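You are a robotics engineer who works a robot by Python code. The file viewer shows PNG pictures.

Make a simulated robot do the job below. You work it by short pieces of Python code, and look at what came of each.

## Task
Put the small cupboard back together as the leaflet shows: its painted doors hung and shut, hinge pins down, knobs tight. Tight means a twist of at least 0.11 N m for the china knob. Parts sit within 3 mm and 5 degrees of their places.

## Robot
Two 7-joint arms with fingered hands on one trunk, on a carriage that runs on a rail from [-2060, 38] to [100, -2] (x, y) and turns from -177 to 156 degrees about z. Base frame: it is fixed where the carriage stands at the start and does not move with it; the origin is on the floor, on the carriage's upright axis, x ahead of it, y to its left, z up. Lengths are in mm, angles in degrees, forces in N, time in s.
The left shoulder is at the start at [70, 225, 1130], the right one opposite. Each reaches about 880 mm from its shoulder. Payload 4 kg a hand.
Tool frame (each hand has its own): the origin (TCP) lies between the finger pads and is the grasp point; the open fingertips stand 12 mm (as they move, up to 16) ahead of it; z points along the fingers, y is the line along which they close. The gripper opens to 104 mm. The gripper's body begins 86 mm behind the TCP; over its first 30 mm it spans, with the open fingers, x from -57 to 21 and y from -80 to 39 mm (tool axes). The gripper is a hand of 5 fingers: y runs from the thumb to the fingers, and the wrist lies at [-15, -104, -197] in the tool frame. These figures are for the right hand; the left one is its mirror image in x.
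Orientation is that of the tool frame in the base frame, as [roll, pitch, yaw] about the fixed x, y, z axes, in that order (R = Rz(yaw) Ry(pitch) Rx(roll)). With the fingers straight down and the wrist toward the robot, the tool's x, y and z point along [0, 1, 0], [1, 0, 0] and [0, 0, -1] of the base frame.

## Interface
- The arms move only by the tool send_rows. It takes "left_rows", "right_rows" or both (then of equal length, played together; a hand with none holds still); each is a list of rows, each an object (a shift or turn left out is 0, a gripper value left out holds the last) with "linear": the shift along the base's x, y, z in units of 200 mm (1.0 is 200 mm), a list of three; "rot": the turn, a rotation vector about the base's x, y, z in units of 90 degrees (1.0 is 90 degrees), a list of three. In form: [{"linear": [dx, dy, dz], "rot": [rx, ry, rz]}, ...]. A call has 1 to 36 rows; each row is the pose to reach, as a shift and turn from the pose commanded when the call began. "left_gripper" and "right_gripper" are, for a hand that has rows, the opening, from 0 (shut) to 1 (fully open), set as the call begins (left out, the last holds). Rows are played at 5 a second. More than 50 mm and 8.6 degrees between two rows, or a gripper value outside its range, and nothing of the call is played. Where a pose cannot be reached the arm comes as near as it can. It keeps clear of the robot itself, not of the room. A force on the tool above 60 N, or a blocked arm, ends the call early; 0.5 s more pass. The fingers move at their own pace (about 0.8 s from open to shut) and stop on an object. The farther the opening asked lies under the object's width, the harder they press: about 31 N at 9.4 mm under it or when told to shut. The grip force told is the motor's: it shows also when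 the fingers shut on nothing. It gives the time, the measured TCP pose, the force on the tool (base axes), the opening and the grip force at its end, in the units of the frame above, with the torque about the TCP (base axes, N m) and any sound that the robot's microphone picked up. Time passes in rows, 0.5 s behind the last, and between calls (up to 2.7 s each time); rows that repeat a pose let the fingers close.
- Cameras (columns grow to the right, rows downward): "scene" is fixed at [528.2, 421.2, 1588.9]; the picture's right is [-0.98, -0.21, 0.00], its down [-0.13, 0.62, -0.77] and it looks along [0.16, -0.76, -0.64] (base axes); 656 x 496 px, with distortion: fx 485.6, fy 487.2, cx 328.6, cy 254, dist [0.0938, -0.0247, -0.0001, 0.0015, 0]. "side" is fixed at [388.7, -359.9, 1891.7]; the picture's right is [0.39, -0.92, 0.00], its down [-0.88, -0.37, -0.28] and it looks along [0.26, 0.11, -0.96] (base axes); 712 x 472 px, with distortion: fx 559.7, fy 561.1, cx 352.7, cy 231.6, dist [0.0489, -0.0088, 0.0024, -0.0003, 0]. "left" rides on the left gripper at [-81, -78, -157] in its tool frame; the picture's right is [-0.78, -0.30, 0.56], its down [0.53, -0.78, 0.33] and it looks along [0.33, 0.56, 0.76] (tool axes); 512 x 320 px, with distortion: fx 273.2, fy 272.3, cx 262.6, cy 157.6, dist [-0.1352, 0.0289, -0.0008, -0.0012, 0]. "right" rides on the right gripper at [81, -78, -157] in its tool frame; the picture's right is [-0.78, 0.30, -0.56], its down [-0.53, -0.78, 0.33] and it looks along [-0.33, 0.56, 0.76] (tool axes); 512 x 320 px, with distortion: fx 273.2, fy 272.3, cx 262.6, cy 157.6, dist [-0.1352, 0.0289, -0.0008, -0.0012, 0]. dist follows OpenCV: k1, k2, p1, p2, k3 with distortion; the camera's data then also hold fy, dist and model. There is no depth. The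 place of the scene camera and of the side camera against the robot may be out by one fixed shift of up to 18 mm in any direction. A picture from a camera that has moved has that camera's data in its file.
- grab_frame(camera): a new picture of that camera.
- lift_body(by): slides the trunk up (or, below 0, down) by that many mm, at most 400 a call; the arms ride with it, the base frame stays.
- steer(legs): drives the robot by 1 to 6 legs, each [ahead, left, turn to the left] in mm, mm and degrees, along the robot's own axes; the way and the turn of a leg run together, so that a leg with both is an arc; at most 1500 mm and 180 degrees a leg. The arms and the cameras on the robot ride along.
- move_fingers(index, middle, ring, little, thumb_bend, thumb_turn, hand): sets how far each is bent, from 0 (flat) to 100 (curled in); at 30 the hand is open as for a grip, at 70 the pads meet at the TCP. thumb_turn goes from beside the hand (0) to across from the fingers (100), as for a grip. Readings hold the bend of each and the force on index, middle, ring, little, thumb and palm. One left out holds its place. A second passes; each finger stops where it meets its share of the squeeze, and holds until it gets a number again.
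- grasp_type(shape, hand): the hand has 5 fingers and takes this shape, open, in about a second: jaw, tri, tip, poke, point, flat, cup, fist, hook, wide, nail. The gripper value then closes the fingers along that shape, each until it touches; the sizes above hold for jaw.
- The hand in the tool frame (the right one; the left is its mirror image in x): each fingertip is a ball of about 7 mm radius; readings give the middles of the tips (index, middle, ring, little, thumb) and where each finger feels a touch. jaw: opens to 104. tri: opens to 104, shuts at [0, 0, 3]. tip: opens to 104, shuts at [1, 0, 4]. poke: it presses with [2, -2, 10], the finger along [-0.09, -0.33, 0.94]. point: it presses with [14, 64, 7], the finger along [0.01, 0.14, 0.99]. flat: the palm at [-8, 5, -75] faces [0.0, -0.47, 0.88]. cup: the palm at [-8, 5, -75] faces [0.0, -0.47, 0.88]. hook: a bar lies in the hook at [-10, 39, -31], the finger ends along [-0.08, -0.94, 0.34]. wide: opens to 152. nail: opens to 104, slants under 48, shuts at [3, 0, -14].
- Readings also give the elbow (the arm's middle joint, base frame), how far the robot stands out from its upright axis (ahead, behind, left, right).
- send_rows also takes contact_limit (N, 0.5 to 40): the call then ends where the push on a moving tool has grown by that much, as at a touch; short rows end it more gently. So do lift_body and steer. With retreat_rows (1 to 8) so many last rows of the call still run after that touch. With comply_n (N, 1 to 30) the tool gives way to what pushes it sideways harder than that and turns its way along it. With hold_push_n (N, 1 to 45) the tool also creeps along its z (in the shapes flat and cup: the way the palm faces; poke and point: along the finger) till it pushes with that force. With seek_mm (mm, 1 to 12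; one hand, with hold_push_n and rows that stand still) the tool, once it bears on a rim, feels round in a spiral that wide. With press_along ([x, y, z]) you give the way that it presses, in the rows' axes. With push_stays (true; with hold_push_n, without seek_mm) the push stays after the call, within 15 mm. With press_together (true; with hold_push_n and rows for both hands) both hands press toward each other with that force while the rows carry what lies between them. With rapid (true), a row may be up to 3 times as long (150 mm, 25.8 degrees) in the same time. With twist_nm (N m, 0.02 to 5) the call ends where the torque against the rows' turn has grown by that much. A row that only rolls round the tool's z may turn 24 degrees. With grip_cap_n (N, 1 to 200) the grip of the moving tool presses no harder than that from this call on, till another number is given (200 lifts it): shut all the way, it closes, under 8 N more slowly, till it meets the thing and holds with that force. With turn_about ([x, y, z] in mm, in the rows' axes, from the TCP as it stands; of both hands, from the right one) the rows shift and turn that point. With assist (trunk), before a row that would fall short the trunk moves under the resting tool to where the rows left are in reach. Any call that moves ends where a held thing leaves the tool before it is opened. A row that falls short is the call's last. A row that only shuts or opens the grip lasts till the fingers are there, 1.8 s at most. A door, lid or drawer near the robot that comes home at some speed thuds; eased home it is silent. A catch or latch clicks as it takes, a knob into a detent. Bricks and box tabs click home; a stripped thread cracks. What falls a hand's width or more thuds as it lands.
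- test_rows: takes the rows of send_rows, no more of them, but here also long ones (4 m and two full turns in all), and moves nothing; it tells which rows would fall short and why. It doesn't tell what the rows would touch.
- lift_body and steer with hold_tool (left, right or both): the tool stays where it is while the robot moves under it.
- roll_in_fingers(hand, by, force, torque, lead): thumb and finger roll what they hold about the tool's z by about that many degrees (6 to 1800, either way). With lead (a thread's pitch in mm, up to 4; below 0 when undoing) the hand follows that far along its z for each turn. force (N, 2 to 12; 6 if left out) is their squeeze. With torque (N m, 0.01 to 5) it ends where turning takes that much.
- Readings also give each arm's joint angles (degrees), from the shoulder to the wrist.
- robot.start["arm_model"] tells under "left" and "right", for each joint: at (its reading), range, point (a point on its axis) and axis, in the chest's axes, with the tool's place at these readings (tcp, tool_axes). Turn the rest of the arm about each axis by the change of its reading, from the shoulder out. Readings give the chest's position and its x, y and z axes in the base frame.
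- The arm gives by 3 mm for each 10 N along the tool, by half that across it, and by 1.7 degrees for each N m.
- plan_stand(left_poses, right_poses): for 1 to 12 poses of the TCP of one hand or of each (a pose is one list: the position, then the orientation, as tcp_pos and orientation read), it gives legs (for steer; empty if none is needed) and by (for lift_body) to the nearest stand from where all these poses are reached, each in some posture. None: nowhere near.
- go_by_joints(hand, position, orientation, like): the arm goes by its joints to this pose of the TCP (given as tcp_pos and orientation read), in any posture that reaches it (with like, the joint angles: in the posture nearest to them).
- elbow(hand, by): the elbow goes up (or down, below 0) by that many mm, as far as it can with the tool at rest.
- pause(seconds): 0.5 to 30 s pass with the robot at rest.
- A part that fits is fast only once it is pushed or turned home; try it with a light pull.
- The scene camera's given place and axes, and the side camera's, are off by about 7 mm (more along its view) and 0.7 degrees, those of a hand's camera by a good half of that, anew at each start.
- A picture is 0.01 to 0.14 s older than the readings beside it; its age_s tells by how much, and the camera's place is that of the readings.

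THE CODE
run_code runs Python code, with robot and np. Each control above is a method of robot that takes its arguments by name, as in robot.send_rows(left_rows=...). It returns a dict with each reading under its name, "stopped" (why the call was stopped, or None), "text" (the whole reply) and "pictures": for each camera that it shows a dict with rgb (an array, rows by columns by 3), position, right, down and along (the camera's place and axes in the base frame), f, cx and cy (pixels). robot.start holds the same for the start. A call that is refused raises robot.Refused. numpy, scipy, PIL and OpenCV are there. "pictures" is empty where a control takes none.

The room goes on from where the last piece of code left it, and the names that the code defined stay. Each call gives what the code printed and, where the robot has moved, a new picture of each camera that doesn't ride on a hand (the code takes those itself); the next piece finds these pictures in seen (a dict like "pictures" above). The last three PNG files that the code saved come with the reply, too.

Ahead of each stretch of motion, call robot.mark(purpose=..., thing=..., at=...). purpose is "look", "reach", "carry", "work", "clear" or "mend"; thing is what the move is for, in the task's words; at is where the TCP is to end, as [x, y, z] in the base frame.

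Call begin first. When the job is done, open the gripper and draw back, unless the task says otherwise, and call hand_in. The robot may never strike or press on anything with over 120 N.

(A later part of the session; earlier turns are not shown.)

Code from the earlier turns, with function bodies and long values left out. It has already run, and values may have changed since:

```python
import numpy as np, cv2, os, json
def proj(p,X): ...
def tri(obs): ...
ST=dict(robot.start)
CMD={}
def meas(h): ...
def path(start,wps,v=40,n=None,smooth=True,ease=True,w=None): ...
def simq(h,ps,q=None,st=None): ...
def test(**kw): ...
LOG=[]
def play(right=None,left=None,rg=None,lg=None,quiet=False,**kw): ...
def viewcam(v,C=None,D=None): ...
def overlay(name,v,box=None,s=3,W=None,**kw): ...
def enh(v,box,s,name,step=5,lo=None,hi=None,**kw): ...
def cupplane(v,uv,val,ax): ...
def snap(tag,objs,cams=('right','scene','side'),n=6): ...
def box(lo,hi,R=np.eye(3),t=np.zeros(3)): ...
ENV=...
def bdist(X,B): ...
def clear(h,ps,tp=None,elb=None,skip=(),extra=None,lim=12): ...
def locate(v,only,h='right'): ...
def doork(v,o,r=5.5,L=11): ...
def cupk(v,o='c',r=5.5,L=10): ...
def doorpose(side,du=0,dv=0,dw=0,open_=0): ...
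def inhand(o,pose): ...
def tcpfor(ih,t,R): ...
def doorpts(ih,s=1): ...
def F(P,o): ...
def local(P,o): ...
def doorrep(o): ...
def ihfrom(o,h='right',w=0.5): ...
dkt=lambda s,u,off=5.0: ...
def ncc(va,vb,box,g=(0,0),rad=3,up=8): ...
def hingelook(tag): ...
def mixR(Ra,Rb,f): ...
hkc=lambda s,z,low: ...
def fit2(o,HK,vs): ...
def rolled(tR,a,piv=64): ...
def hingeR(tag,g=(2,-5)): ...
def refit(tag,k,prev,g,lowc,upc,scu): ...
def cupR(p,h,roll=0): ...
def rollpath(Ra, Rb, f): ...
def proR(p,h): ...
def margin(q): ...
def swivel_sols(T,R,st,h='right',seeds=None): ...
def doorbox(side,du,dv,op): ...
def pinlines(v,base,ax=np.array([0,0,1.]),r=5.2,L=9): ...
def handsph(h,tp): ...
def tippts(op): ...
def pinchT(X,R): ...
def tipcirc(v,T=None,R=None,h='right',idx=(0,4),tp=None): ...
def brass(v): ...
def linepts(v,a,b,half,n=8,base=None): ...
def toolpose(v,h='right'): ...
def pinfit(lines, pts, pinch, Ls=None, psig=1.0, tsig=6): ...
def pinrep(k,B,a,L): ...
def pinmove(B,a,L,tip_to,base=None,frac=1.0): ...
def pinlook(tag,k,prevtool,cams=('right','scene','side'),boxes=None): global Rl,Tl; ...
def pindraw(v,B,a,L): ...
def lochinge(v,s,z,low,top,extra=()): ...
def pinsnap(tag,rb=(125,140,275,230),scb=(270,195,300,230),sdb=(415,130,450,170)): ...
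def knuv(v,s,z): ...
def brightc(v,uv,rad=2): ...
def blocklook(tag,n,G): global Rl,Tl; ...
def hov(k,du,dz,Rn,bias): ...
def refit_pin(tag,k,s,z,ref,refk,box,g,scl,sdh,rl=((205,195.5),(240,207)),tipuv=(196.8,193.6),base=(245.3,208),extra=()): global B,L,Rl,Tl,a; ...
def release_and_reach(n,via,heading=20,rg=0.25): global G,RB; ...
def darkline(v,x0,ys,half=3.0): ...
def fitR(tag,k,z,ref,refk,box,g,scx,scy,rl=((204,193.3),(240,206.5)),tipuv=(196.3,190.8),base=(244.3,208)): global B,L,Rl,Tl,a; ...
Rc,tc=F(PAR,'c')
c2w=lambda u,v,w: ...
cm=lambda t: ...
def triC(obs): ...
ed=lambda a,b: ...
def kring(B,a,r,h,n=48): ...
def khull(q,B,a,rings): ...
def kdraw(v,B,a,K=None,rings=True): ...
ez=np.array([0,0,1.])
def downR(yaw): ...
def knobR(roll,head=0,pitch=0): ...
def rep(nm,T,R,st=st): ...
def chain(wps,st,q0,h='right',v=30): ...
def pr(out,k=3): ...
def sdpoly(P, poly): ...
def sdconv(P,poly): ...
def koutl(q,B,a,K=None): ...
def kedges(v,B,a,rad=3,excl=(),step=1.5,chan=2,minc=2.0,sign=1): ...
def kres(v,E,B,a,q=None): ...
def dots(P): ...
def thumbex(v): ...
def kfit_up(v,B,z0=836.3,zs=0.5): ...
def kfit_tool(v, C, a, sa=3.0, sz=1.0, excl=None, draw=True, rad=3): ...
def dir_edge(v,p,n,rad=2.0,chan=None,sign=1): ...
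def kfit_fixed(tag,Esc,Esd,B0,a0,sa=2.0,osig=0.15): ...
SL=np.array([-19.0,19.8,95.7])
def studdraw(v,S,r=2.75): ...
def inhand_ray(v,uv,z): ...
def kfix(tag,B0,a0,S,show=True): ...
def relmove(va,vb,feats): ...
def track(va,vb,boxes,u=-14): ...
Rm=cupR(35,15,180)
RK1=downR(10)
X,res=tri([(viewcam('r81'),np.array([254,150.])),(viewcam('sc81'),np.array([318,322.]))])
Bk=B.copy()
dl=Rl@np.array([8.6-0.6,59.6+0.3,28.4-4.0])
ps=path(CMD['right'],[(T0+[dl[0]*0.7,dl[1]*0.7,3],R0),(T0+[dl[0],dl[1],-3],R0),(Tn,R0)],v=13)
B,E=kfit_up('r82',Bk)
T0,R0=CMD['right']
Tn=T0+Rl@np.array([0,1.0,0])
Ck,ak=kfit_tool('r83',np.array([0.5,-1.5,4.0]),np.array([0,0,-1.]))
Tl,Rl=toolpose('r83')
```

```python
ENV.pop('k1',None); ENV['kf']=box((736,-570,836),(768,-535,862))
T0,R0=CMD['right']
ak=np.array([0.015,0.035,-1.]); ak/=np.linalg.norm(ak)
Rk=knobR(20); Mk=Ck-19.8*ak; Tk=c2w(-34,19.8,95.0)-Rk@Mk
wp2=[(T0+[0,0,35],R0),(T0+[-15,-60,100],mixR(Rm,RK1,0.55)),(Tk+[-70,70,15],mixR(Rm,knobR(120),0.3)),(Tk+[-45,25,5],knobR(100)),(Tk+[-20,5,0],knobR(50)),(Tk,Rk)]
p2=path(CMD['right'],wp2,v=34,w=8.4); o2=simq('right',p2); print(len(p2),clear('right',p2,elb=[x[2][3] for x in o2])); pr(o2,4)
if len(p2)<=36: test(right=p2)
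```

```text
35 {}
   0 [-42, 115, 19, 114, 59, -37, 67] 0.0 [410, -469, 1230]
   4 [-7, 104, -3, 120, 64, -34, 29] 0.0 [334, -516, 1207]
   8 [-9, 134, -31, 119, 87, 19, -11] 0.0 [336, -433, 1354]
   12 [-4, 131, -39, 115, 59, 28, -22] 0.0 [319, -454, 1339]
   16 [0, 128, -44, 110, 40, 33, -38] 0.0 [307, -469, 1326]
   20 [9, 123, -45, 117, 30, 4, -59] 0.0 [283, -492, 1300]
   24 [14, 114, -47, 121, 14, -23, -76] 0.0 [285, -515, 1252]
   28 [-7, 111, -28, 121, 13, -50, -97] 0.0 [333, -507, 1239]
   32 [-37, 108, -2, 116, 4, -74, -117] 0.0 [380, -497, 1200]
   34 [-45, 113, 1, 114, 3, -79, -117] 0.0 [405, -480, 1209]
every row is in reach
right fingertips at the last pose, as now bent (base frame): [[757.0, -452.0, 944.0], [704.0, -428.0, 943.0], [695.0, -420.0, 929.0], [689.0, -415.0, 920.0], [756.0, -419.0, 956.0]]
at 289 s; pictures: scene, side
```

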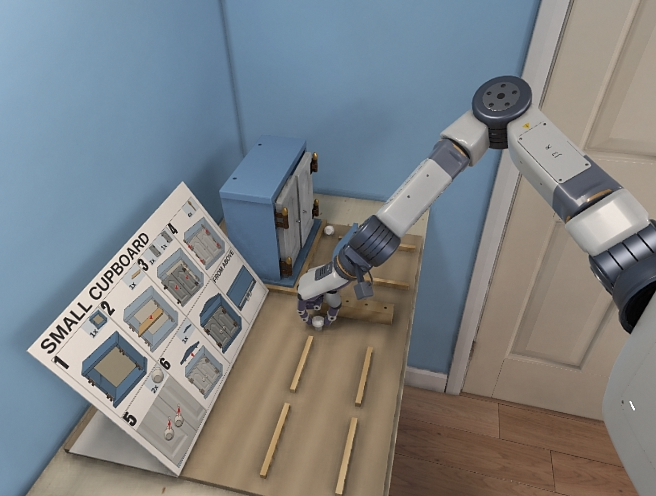

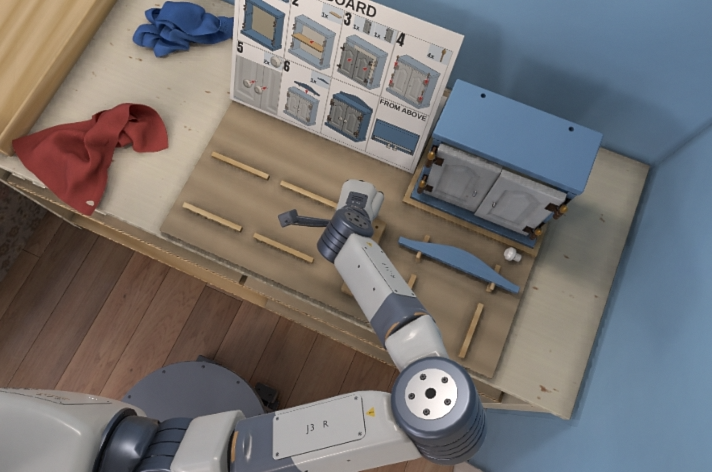

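```python
robot.mark(purpose='carry',thing='china knob',at=[float(x) for x in Tk])
r=play(right=p2,grip_cap_n=10)
print(ST['right_fingertips'])
vs=snap('84','c')
T,R=meas('right')
overlay('a.png','r84',s=2)
enh('sd84',(450,175,510,235),15,'b.png',lo=10,hi=230,lines=koutl(viewcam('sd84'),T+R@Mk,R@ak)+studdraw('sd84',SL))
enh('sc84',(285,195,345,245),16,'c.png',lo=10,hi=230,lines=koutl(viewcam('sc84'),T+R@Mk,R@ak)+studdraw('sc84',SL))
```

```text
right t 296.2 stopped: None | tcp [ 753.1 -436.3  948.9] err [-0.7  0.3 -1.1] [ 0.1  0.1 -0.3] | F [-0.2, 0.4, -0.5] M [0.0, 0.01, -0.04] | w 22.2 9.8 [9.1, 0.0, 0.0, 0.1, 9.0, 0.0] 
    q [-46.3, 126.2, -7.5, 114.3, 8.0, -77.4, -101.8] elbow [443.8, -429.6, 1255.3] chest z 1131.7
   * right_touch : [[1.3, 11.9, 2.6], None, None, None, [0.3, -13.3, 2.8]]
   * right joints allow a turn about the tool's z of : [340.0, -40.0]
[[0.9, 17.4, 3.7], [-8.7, -2.7, -59.2], [-25.1, -3.9, -65.0], [-36.8, -6.6, -71.3], [0.9, -17.8, 3.0]]
at 296 s; pictures: scene, side, a.png, b.png, c.png
```

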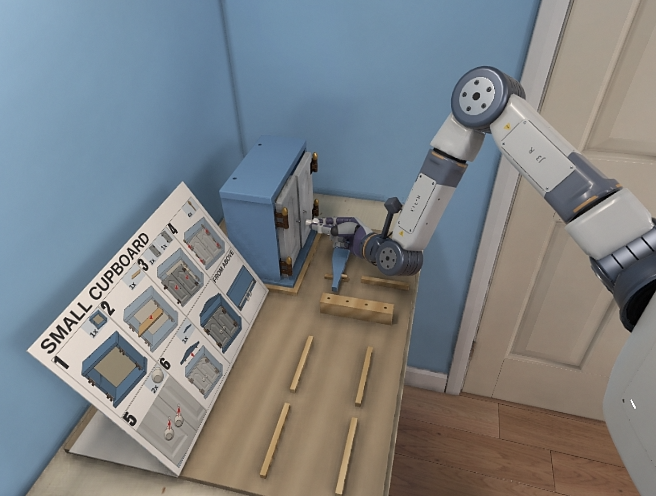

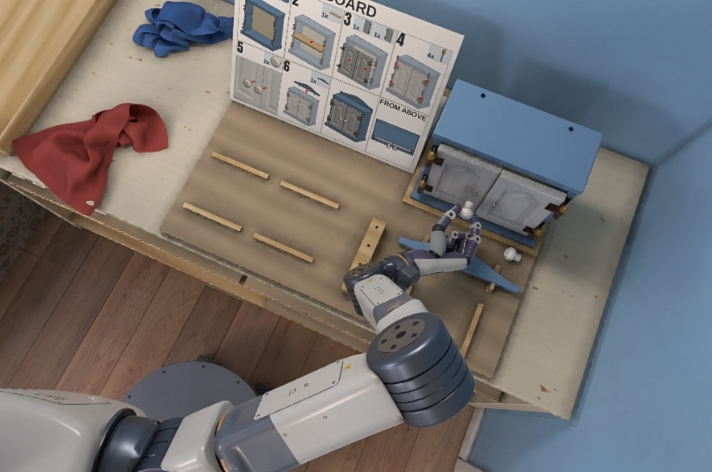

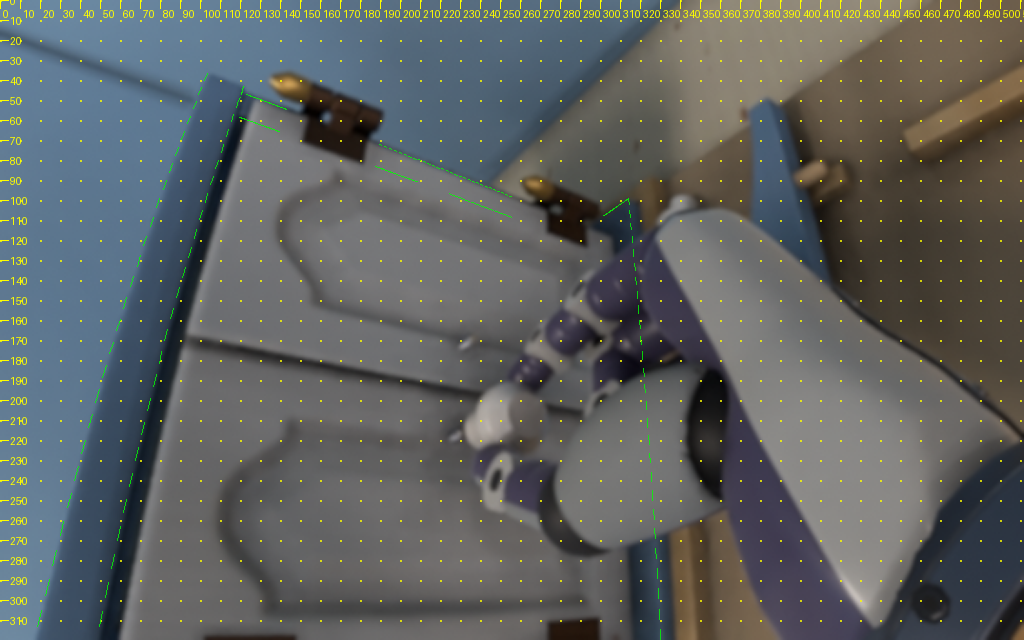

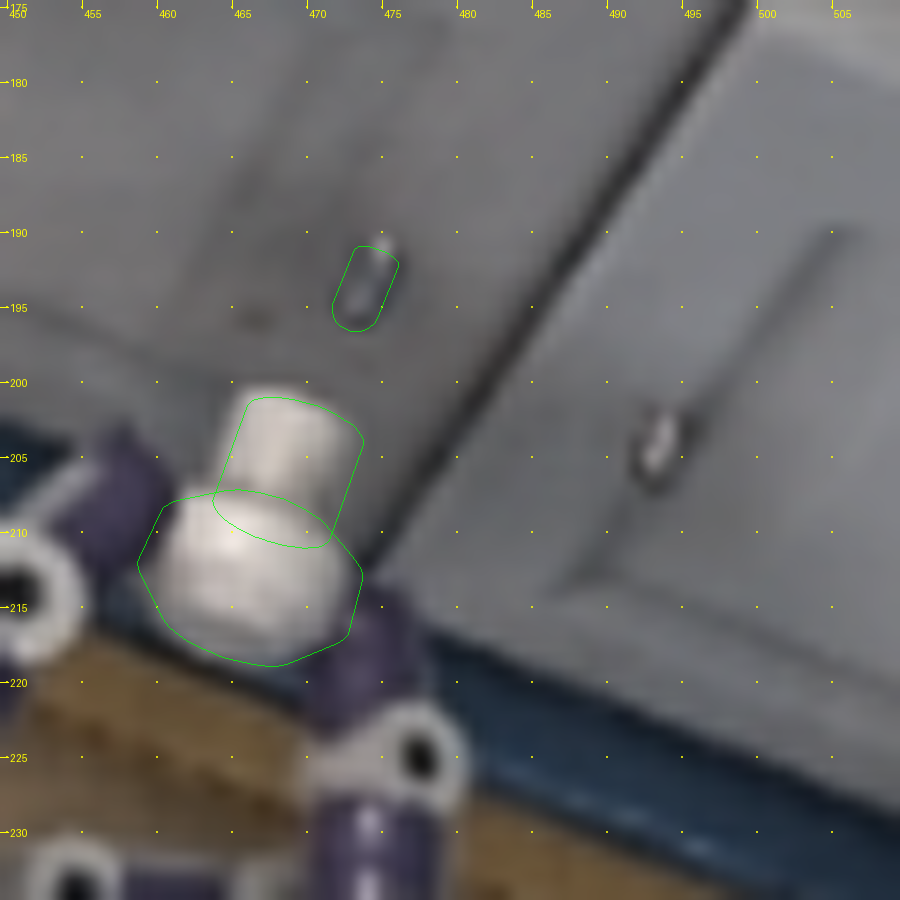

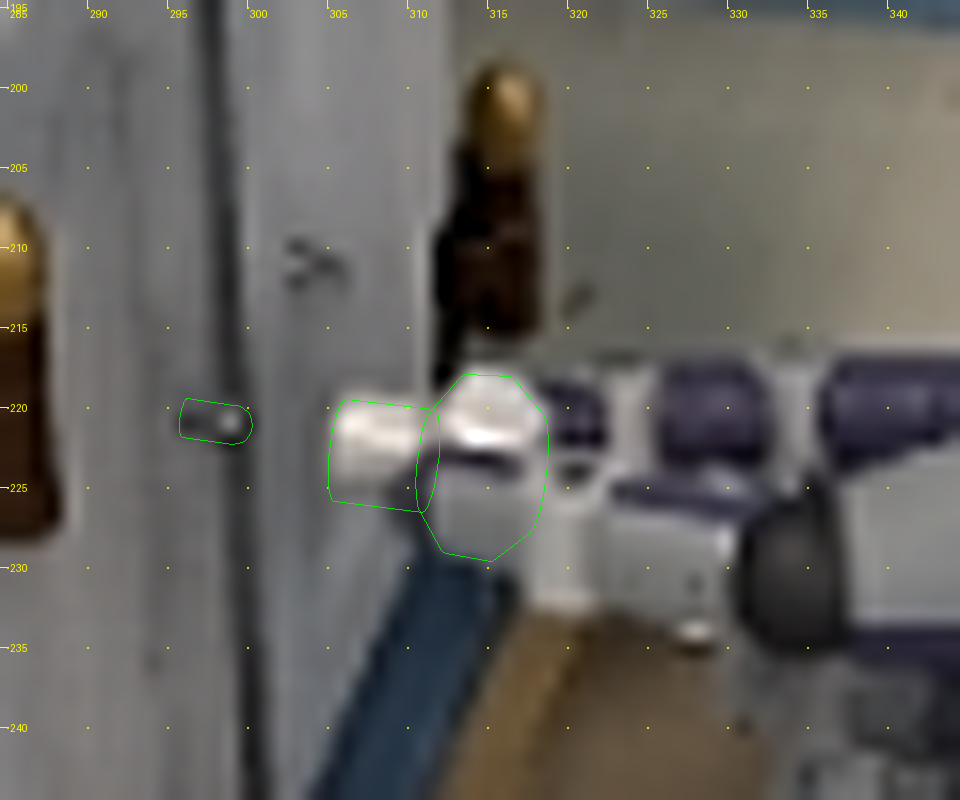

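```python
def kfix2(tag,B0,a0,S,fsc,fsd,show=True):
    B,a=B0,a0
    for it in range(2):
        Esc=kedges('sc'+tag,B,a,rad=1.3 if it==0 else 0.9,step=0.8,chan=0,minc=14); Esd=kedges('sd'+tag,B,a,rad=1.3 if it==0 else 0.9,step=0.8,chan=0,minc=14)
        m=proj(viewcam('sc'+tag),B)[0]; n=proj(viewcam('sd'+tag),B)[0]
        Esc=Esc[fsc(Esc[:,0]-m[0],Esc[:,1]-m[1],Esc[:,2])]; Esd=Esd[fsd(Esd[:,0]-n[0],Esd[:,1]-n[1],Esd[:,2])]
        B,a=kfit_fixed(tag,Esc,Esd,B,a0)
    m=m.astype(int); n=n.astype(int)
    if show:
        enh('sd'+tag,(n[0]-15,n[1]-15,n[0]+15,n[1]+18),26,'b.png',lo=40,hi=230,lines=koutl(viewcam('sd'+tag),B,a)+dots(Esd)+studdraw('sd'+tag,S))
        enh('sc'+tag,(m[0]-12,m[1]-13,m[0]+20,m[1]+13),30,'c.png',lo=40,hi=240,lines=koutl(viewcam('sc'+tag),B,a)+dots(Esc)+studdraw('sc'+tag,S))
    return B,a
fsc20=lambda x,y,j:((j==0)&(y<1.5))|((j==1)&(y<-1.5)&(x<12)); fsd20=lambda x,y,j:((j==0)&(x<2.5))|((j==1)&((y<6)&(x<-3)|(y>14)))
B,a=kfix2('84',T+R@Mk+[0,0,1],R@ak,SL,fsc20,fsd20)
Ck,ak2=kfit_tool('r84',Ck,ak,draw=False,rad=2)
Tl,Rl=toolpose('r84')
enh('r84',(210,160,285,240),13,'a.png',lo=30,hi=170,lines=koutl(viewcam('r84'),Tl+Rl@(Ck-19.8*ak2),Rl@ak2))
```

```text
mouth [-35.54  21.2   95.49] dir [ 1.8 -0.7] off [-0.03  0.03] sig [0.18 0.24 0.41]
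mouth [-35.57  21.1   95.6 ] dir [ 1.1 -1.1] off [-0.06  0.07] sig [0.19 0.25 0.41]
band in tool [ 0.77 -0.5   3.87] mouth in tool [ 0.77 -0.59 23.67] tilt of mouth dir (x,y) deg [ 0.  -0.3] n 44 off 0.54 rms 0.51
at 296 s; pictures: b.png, c.png, a.png
```

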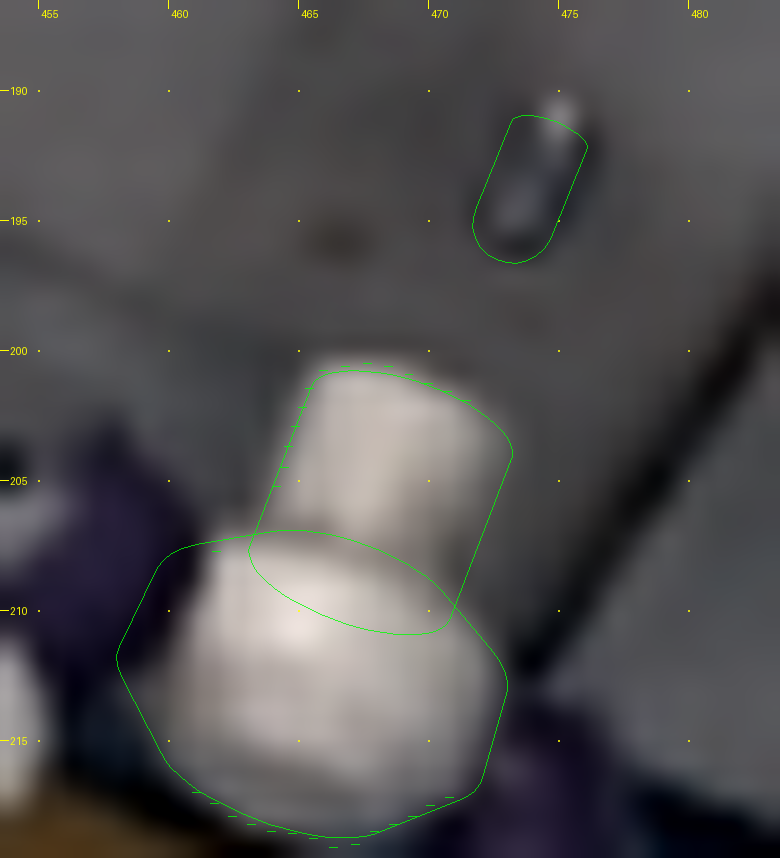

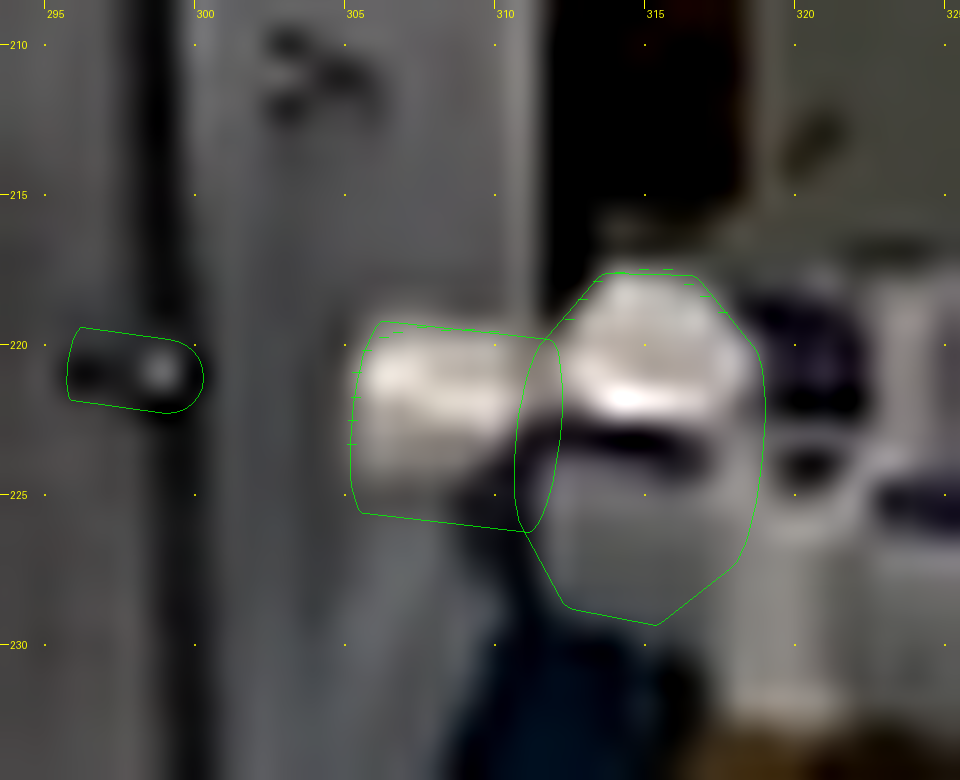

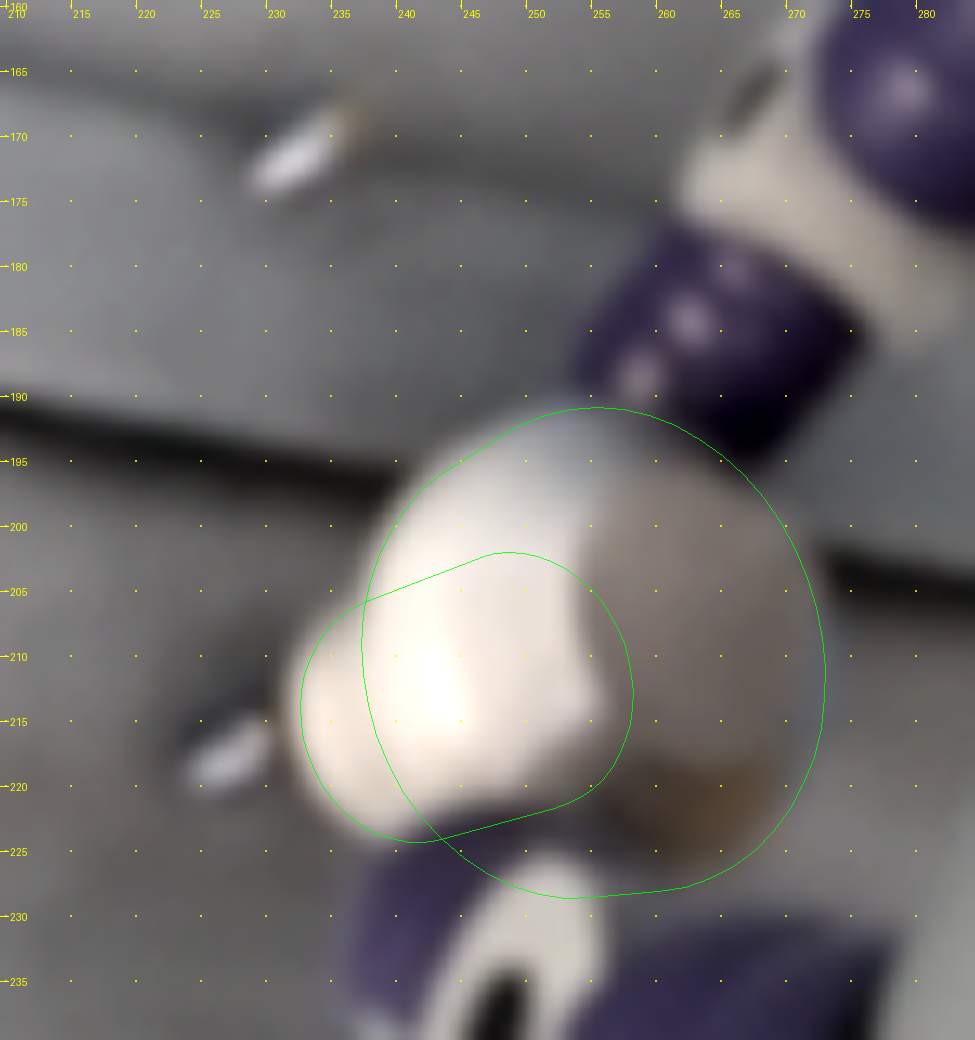

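```python
M=Ck-19.8*ak2
print('base',(Rc.T@Rl@(inhand_ray('r84',(225.6,218.0),M[2]+23.4)-M)).round(2))
print('right stud mid',(Rc.T@Rl@(inhand_ray('r84',(233.3,171.0),M[2]+16.0)-M)).round(2))
T0,R0=CMD['right']; B84,a84=B.copy(),a.copy()
Tn=T0+Rc@np.array([10.5,-1.1,0.4])
robot.mark(purpose='carry',thing='china knob',at=[float(x) for x in Tn])
r=play(right=path(CMD['right'],[(T0+Rc@np.array([6,-1.0,0.4]),R0),(Tn,R0)],n=4),contact_limit=3)
vs=snap('85','c')
BX84=[(96,28,114,46),(150,62,186,82),(86,160,104,178),(138,203,156,221),(124,293,142,310),(158,82,178,100),(150,142,168,160),(268,105,296,124)]
dT=track('r84','r85',BX84); print('moved',(Rc.T@dT).round(2))
B,a=kfix2('85',B84+dT,a84,SL,fsc20,fsd20)
enh('r85',(210,160,285,240),13,'a.png',lo=30,hi=170)
```

```text
base [23.4  -1.08  1.18]
right stud mid [ 15.86 -40.43   0.12]
right t 297.2 stopped: None | tcp [ 762.3 -437.2  949.5] err [-2.   0.7 -0.9] [ 0.3  0.2 -0.2] | F [0.8, 0.1, -1.3] M [-0.02, 0.03, 0.01] | w 22.2 10.1 [9.1, 0.0, 0.0, 0.0, 9.0, 0.0] 
    q [-47.3, 126.6, -6.3, 112.4, 8.6, -76.1, -102.1] elbow [449.6, -427.1, 1255.9] chest z 1131.7
   * right_touch : [[1.5, 12.3, 3.9], None, None, None, [0.6, -13.3, 3.2]]
   * right joints allow a turn about the tool's z of : [350.0, -40.0]
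res [ 0.1 -0.5 -0.4 -0.1  0.2  0.4  0.3  0.1 -0.1 -0.  -0.3  0.3  0.2 -0.1 -0.3 -0.2]
moved [ 9.13 -1.02 -0.14]
mouth [-26.24  19.93  95.21] dir [-0.3 -0.9] off [ 0.06 -0.01] sig [0.21 0.26 0.44]
mouth [-26.26  19.79  95.14] dir [-1.2 -1.5] off [0.04 0.02] sig [0.21 0.27 0.43]
at 297 s; pictures: scene, side, b.png, c.png, a.png
```

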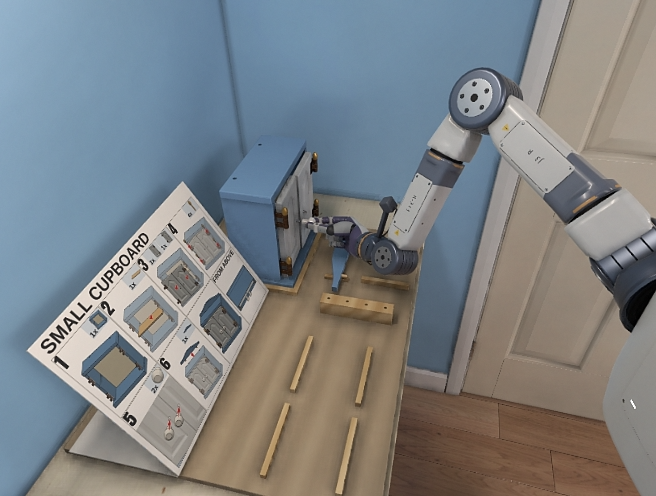

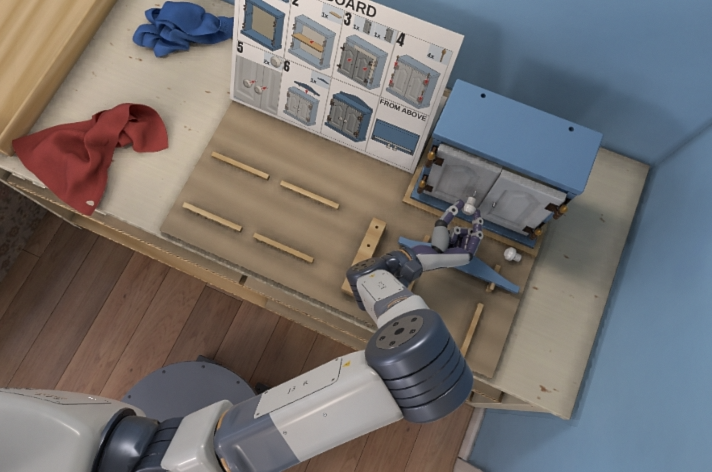

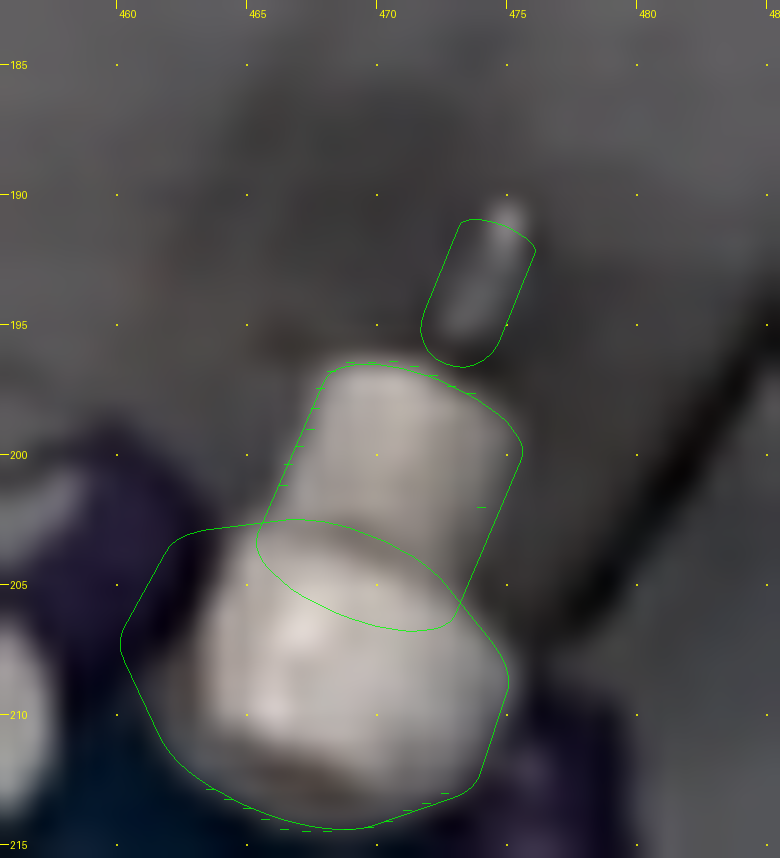

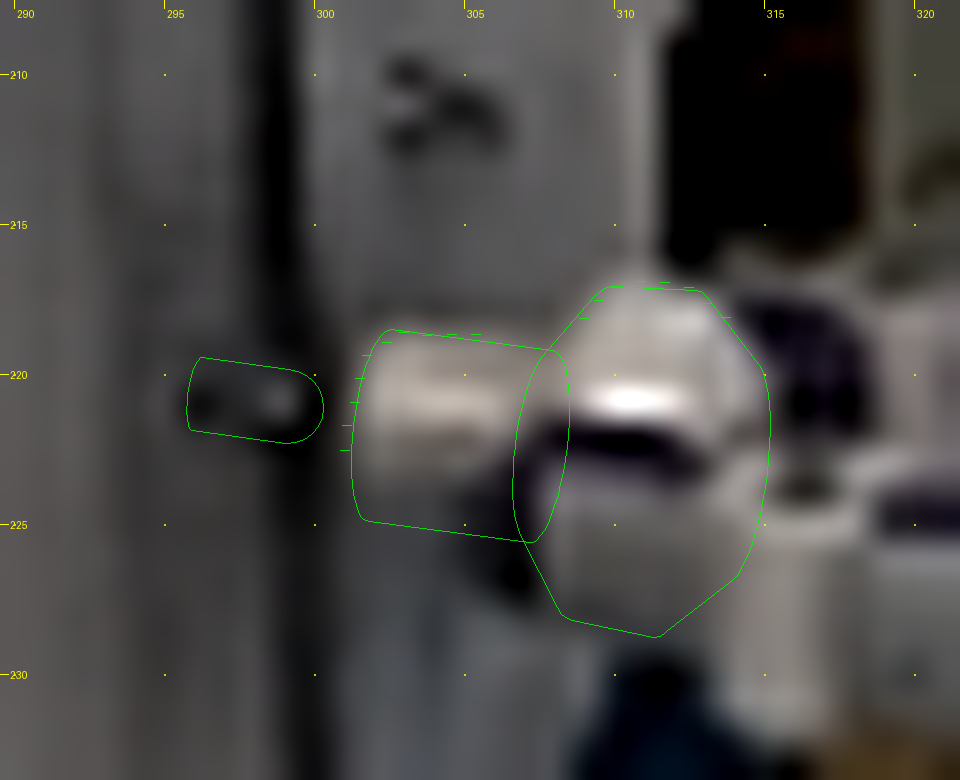

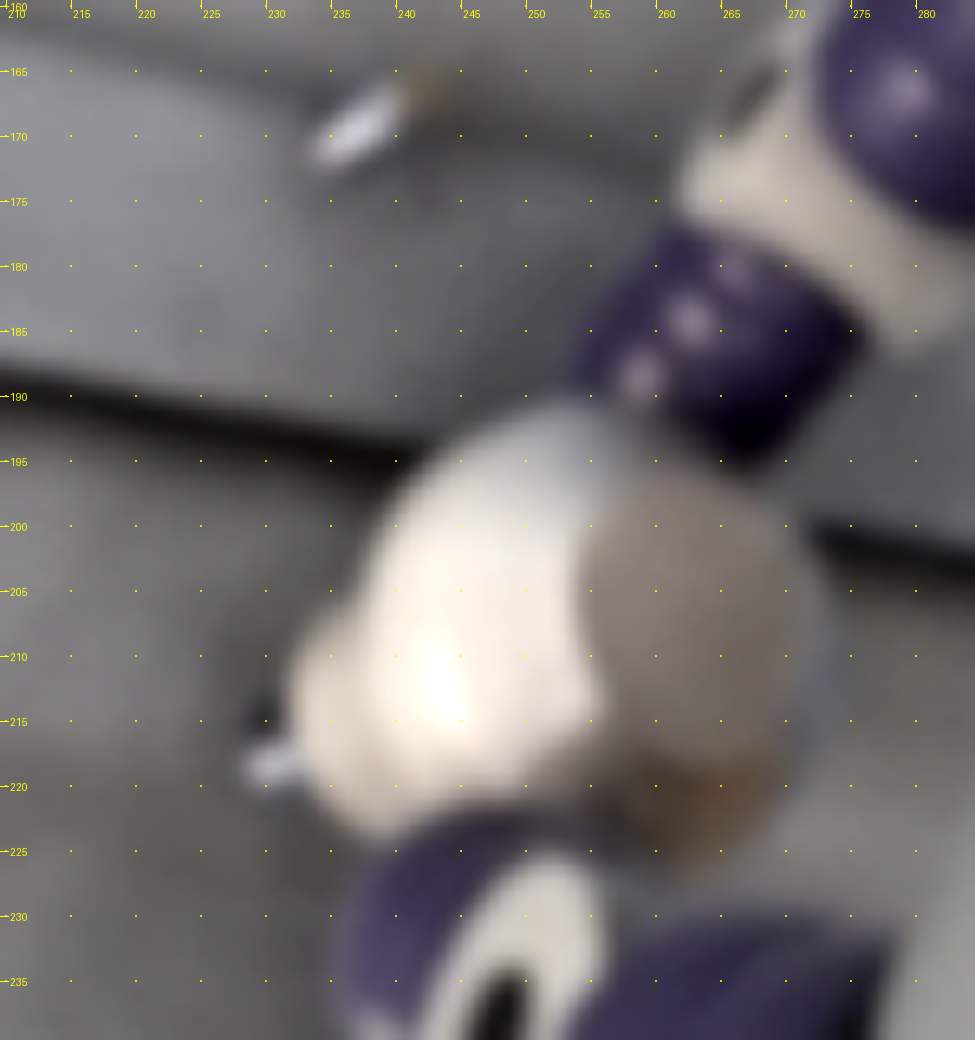

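```python
T0,R0=CMD['right']; B85,a85=B.copy(),a.copy()
du=np.r_[1.5,3,4.3,np.arange(5.5,17.6,1.2)]
ps=[(T0+Rc@np.array([d_,-0.1,min(d_/3,1)*0.8]),R0) for d_ in du]
robot.mark(purpose='carry',thing='china knob',at=[float(x) for x in ps[-1][0]])
r=play(right=ps,contact_limit=2.5)
print(ST['right_fingertips'])
vs=snap('86','c'); print(cm('86'))
def mvboxes(va,vb,boxes,u=-14):
    out=[]
    for b in boxes:
        c=np.array([(b[0]+b[2])/2,(b[1]+b[3])/2]); g=(proj(viewcam(vb),c2w(*cupplane(va,c,u,0)))[0]-c).round().astype(int); out.append((b[0]+g[0],b[1]+g[1],b[2]+g[0],b[3]+g[1]))
    return out
dT=track('r84','r86',BX84); print('moved',(Rc.T@dT).round(2))
B,a=kfix2('86',B84+dT,a84,SL,fsc20,fsd20)
enh('r86',(210,160,285,240),13,'a.png',lo=10,hi=170)
```

```text
right t 299.6 stopped: stopped in row 10 (right hand): the force on the tool changed by as much as was asked; the commanded pose now lies on the row's line, as far along as the tool got | tcp [ 773.6 -439.1  950.5] err [-8.2 -0.8 -0.7] [ 0.4  0.1 -0.2] | F [-0.1, -0.5, -2.3] M [-0.02, 0.03, 0.01] | w 22.3 10.1 [9.5, 0.0, 0.0, 0.0, 9.0, 0.1] 
    q [-48.1, 127.1, -5.2, 110.3, 9.4, -74.4, -102.6] elbow [450.3, -421.5, 1253.7] chest z 1131.7
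   * right_touch : [[-0.4, 12.7, 3.9], None, None, None, [0.1, -12.6, 3.1]]
   * right joints allow a turn about the tool's z of : [350.0, -40.0]
   * stopped in row 10 (right hand) : the force on the tool changed by as much as was asked; the commanded pose now lies on the row's line, as far along as the tool got
[[0.9, 17.4, 3.7], [-8.7, -2.7, -59.2], [-25.1, -3.9, -65.0], [-36.8, -6.6, -71.3], [0.0, -18.1, 1.8]]
[(array([ 0.14, -0.36], dtype=float32), 0.954), (array([ 0.18, -0.33], dtype=float32), 0.953), (array([-0.8 ,  0.07], dtype=float32), 0.872)]
res [ 0.  -1.1 -0.9 -0.1  0.2  0.   0.1 -0.   0.1  0.1 -0.2  0.6  0.3  0.2 -0.6 -0.3]
moved [20.51 -1.71  0.73]
mouth [-16.32  21.37  97.41] dir [-0.5 -0.3] off [0.06 0.21] sig [0.38 0.93 0.85]
mouth [-16.6   21.8   97.89] dir [-1.2 -0.4] off [0.03 0.35] sig [0.42 1.03 0.92]
at 300 s; pictures: scene, side, b.png, c.png, a.png
```

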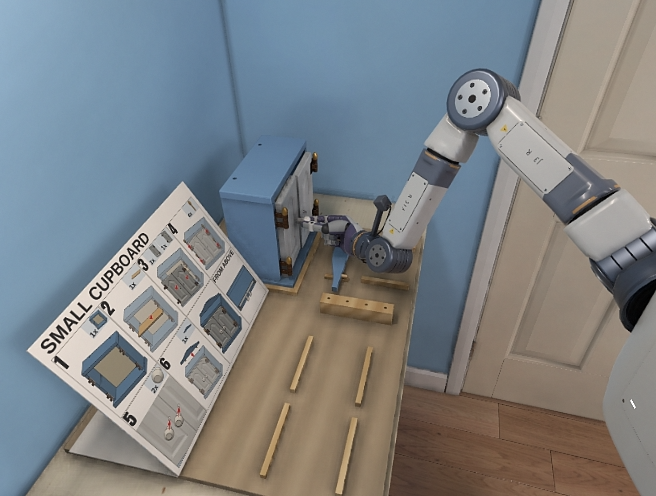

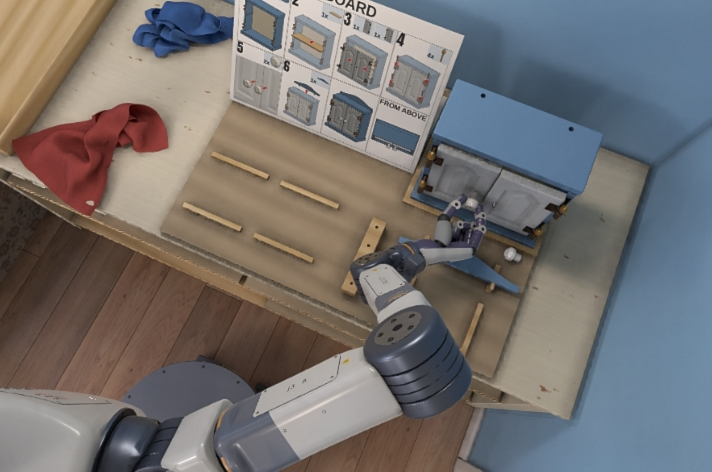

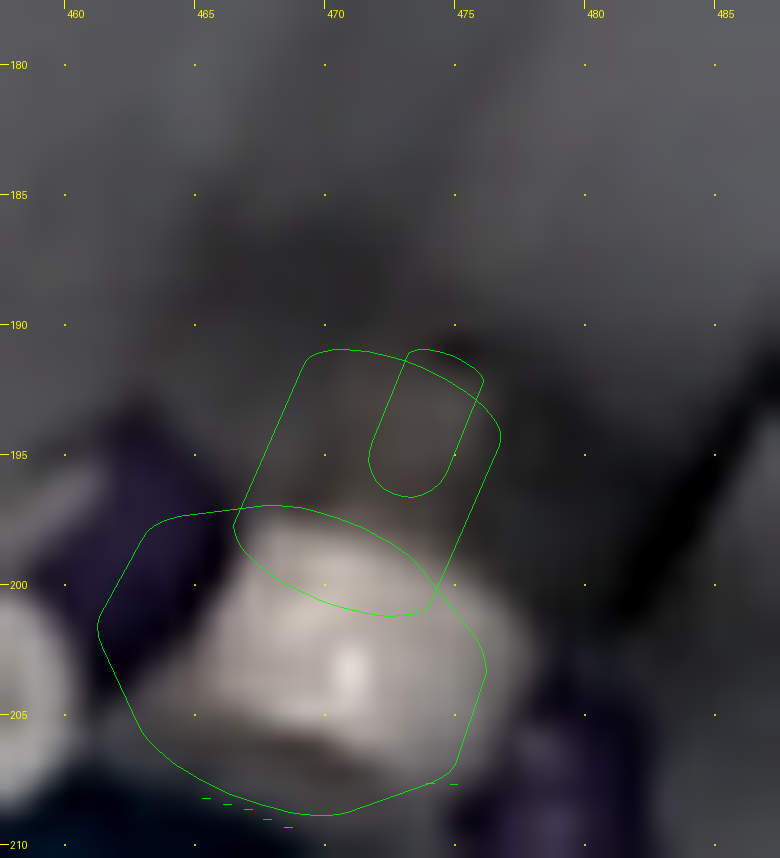

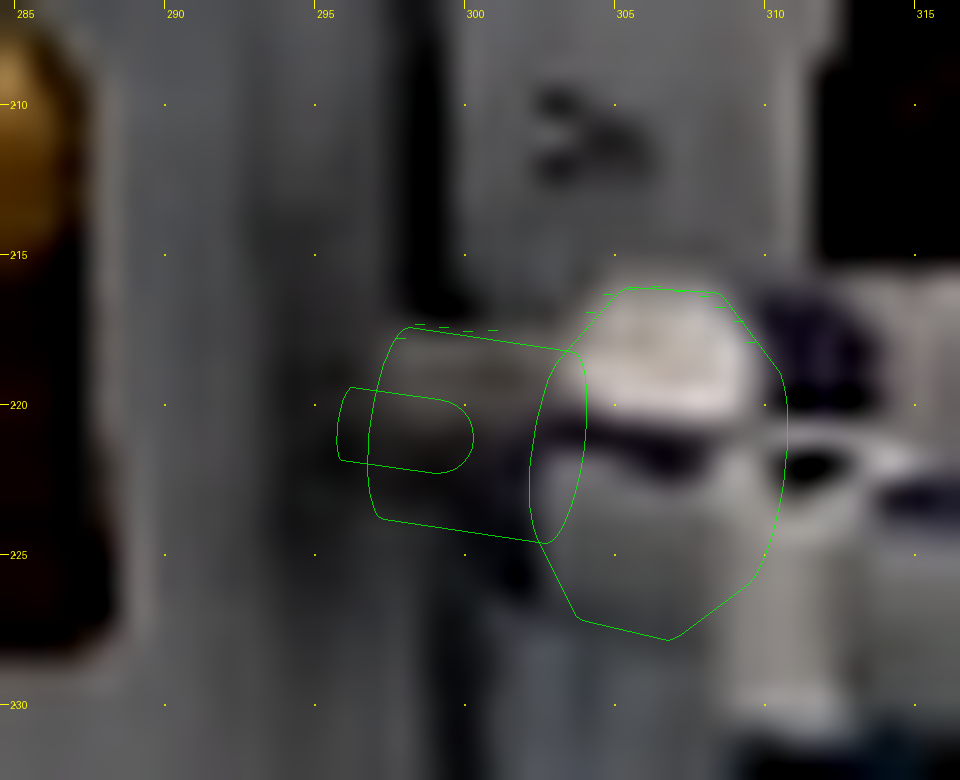

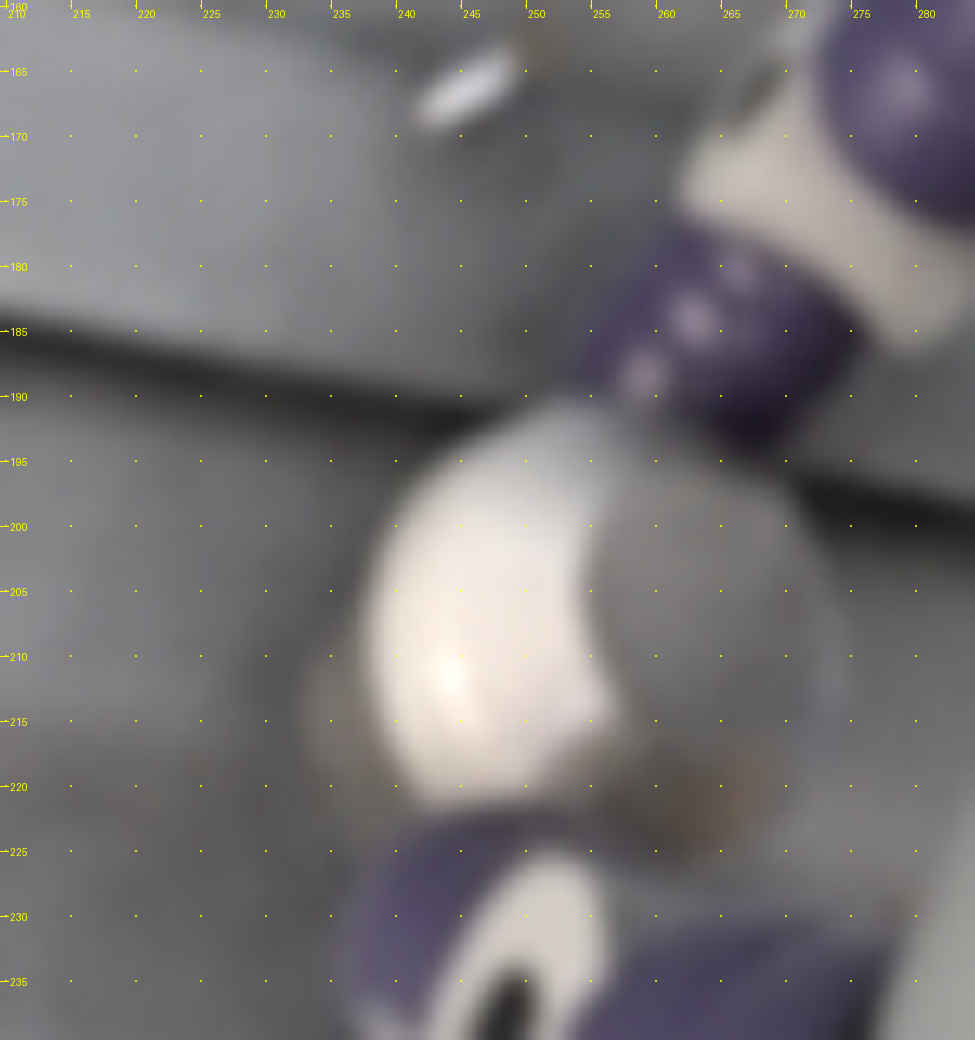

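```python
T0,R0=CMD['right']; T86=meas('right')[0]
ps=[(T0+np.array([0,0,-0.7]),R0)]*5
robot.mark(purpose='work',thing='china knob',at=[float(x) for x in T0+[3,0,-0.7]])
r=play(right=ps,hold_push_n=3)
print(ST['right_fingertips'])
vs=snap('87','c'); print(cm('87'))
BX86=mvboxes('r84','r86',BX84)
dT=track('r86','r87',BX86); print('moved',(Rc.T@dT).round(2), 'knob in hand',ncc('r86','r87',(236,195,262,220),(0,0),3))
print('scene',ncc('sc86','sc87',(303,215,311,222),(0,0),3))
enh('r87',(210,160,285,240),13,'a.png',lo=10,hi=170)
enh('sc87',(285,208,317,234),30,'c.png',lo=40,hi=240,lines=studdraw('sc87',SL))
```

```text
right t 300.8 stopped: None | tcp [ 773.9 -439.   950.4] err [0.3 0.1 0.6] [0. 0. 0.] | F [-2.5, 0.4, -0.6] M [0.03, 0.02, 0.0] | w 22.3 10.0 [9.7, 0.0, 0.0, 0.1, 9.5, 0.0] 
    q [-48.4, 127.2, -5.0, 110.2, 9.5, -74.4, -102.6] elbow [450.3, -421.5, 1253.7] chest z 1131.7
   * left_mean force : [0.1, 0.35, 0.04]
   * right_mean force : [-2.61, 0.26, -1.15]
   * right_touch : [[-0.1, 12.7, 3.3], None, None, None, [-0.4, -11.8, 3.1]]
   * right joints allow a turn about the tool's z of : [350.0, -40.0]
[[0.9, 17.4, 3.7], [-8.7, -2.7, -59.2], [-25.1, -3.9, -65.0], [-36.8, -6.6, -71.3], [0.0, -18.1, 1.8]]
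[(array([ 0.12, -0.39], dtype=float32), 0.955), (array([ 0.17, -0.36], dtype=float32), 0.953), (array([-0.83,  0.06], dtype=float32), 0.854)]
res [-0.1  0.   0.   0.   0.1 -0.1  0.4 -0.   0.1  0.1 -0.3 -0.1 -0.4  0.   0.   0.1]
moved [0.3  0.03 0.13] knob in hand (array([ 0.125, -0.125]), 0.999)
scene (array([0., 0.]), 0.987)
at 301 s; pictures: scene, side, a.png, c.png
```

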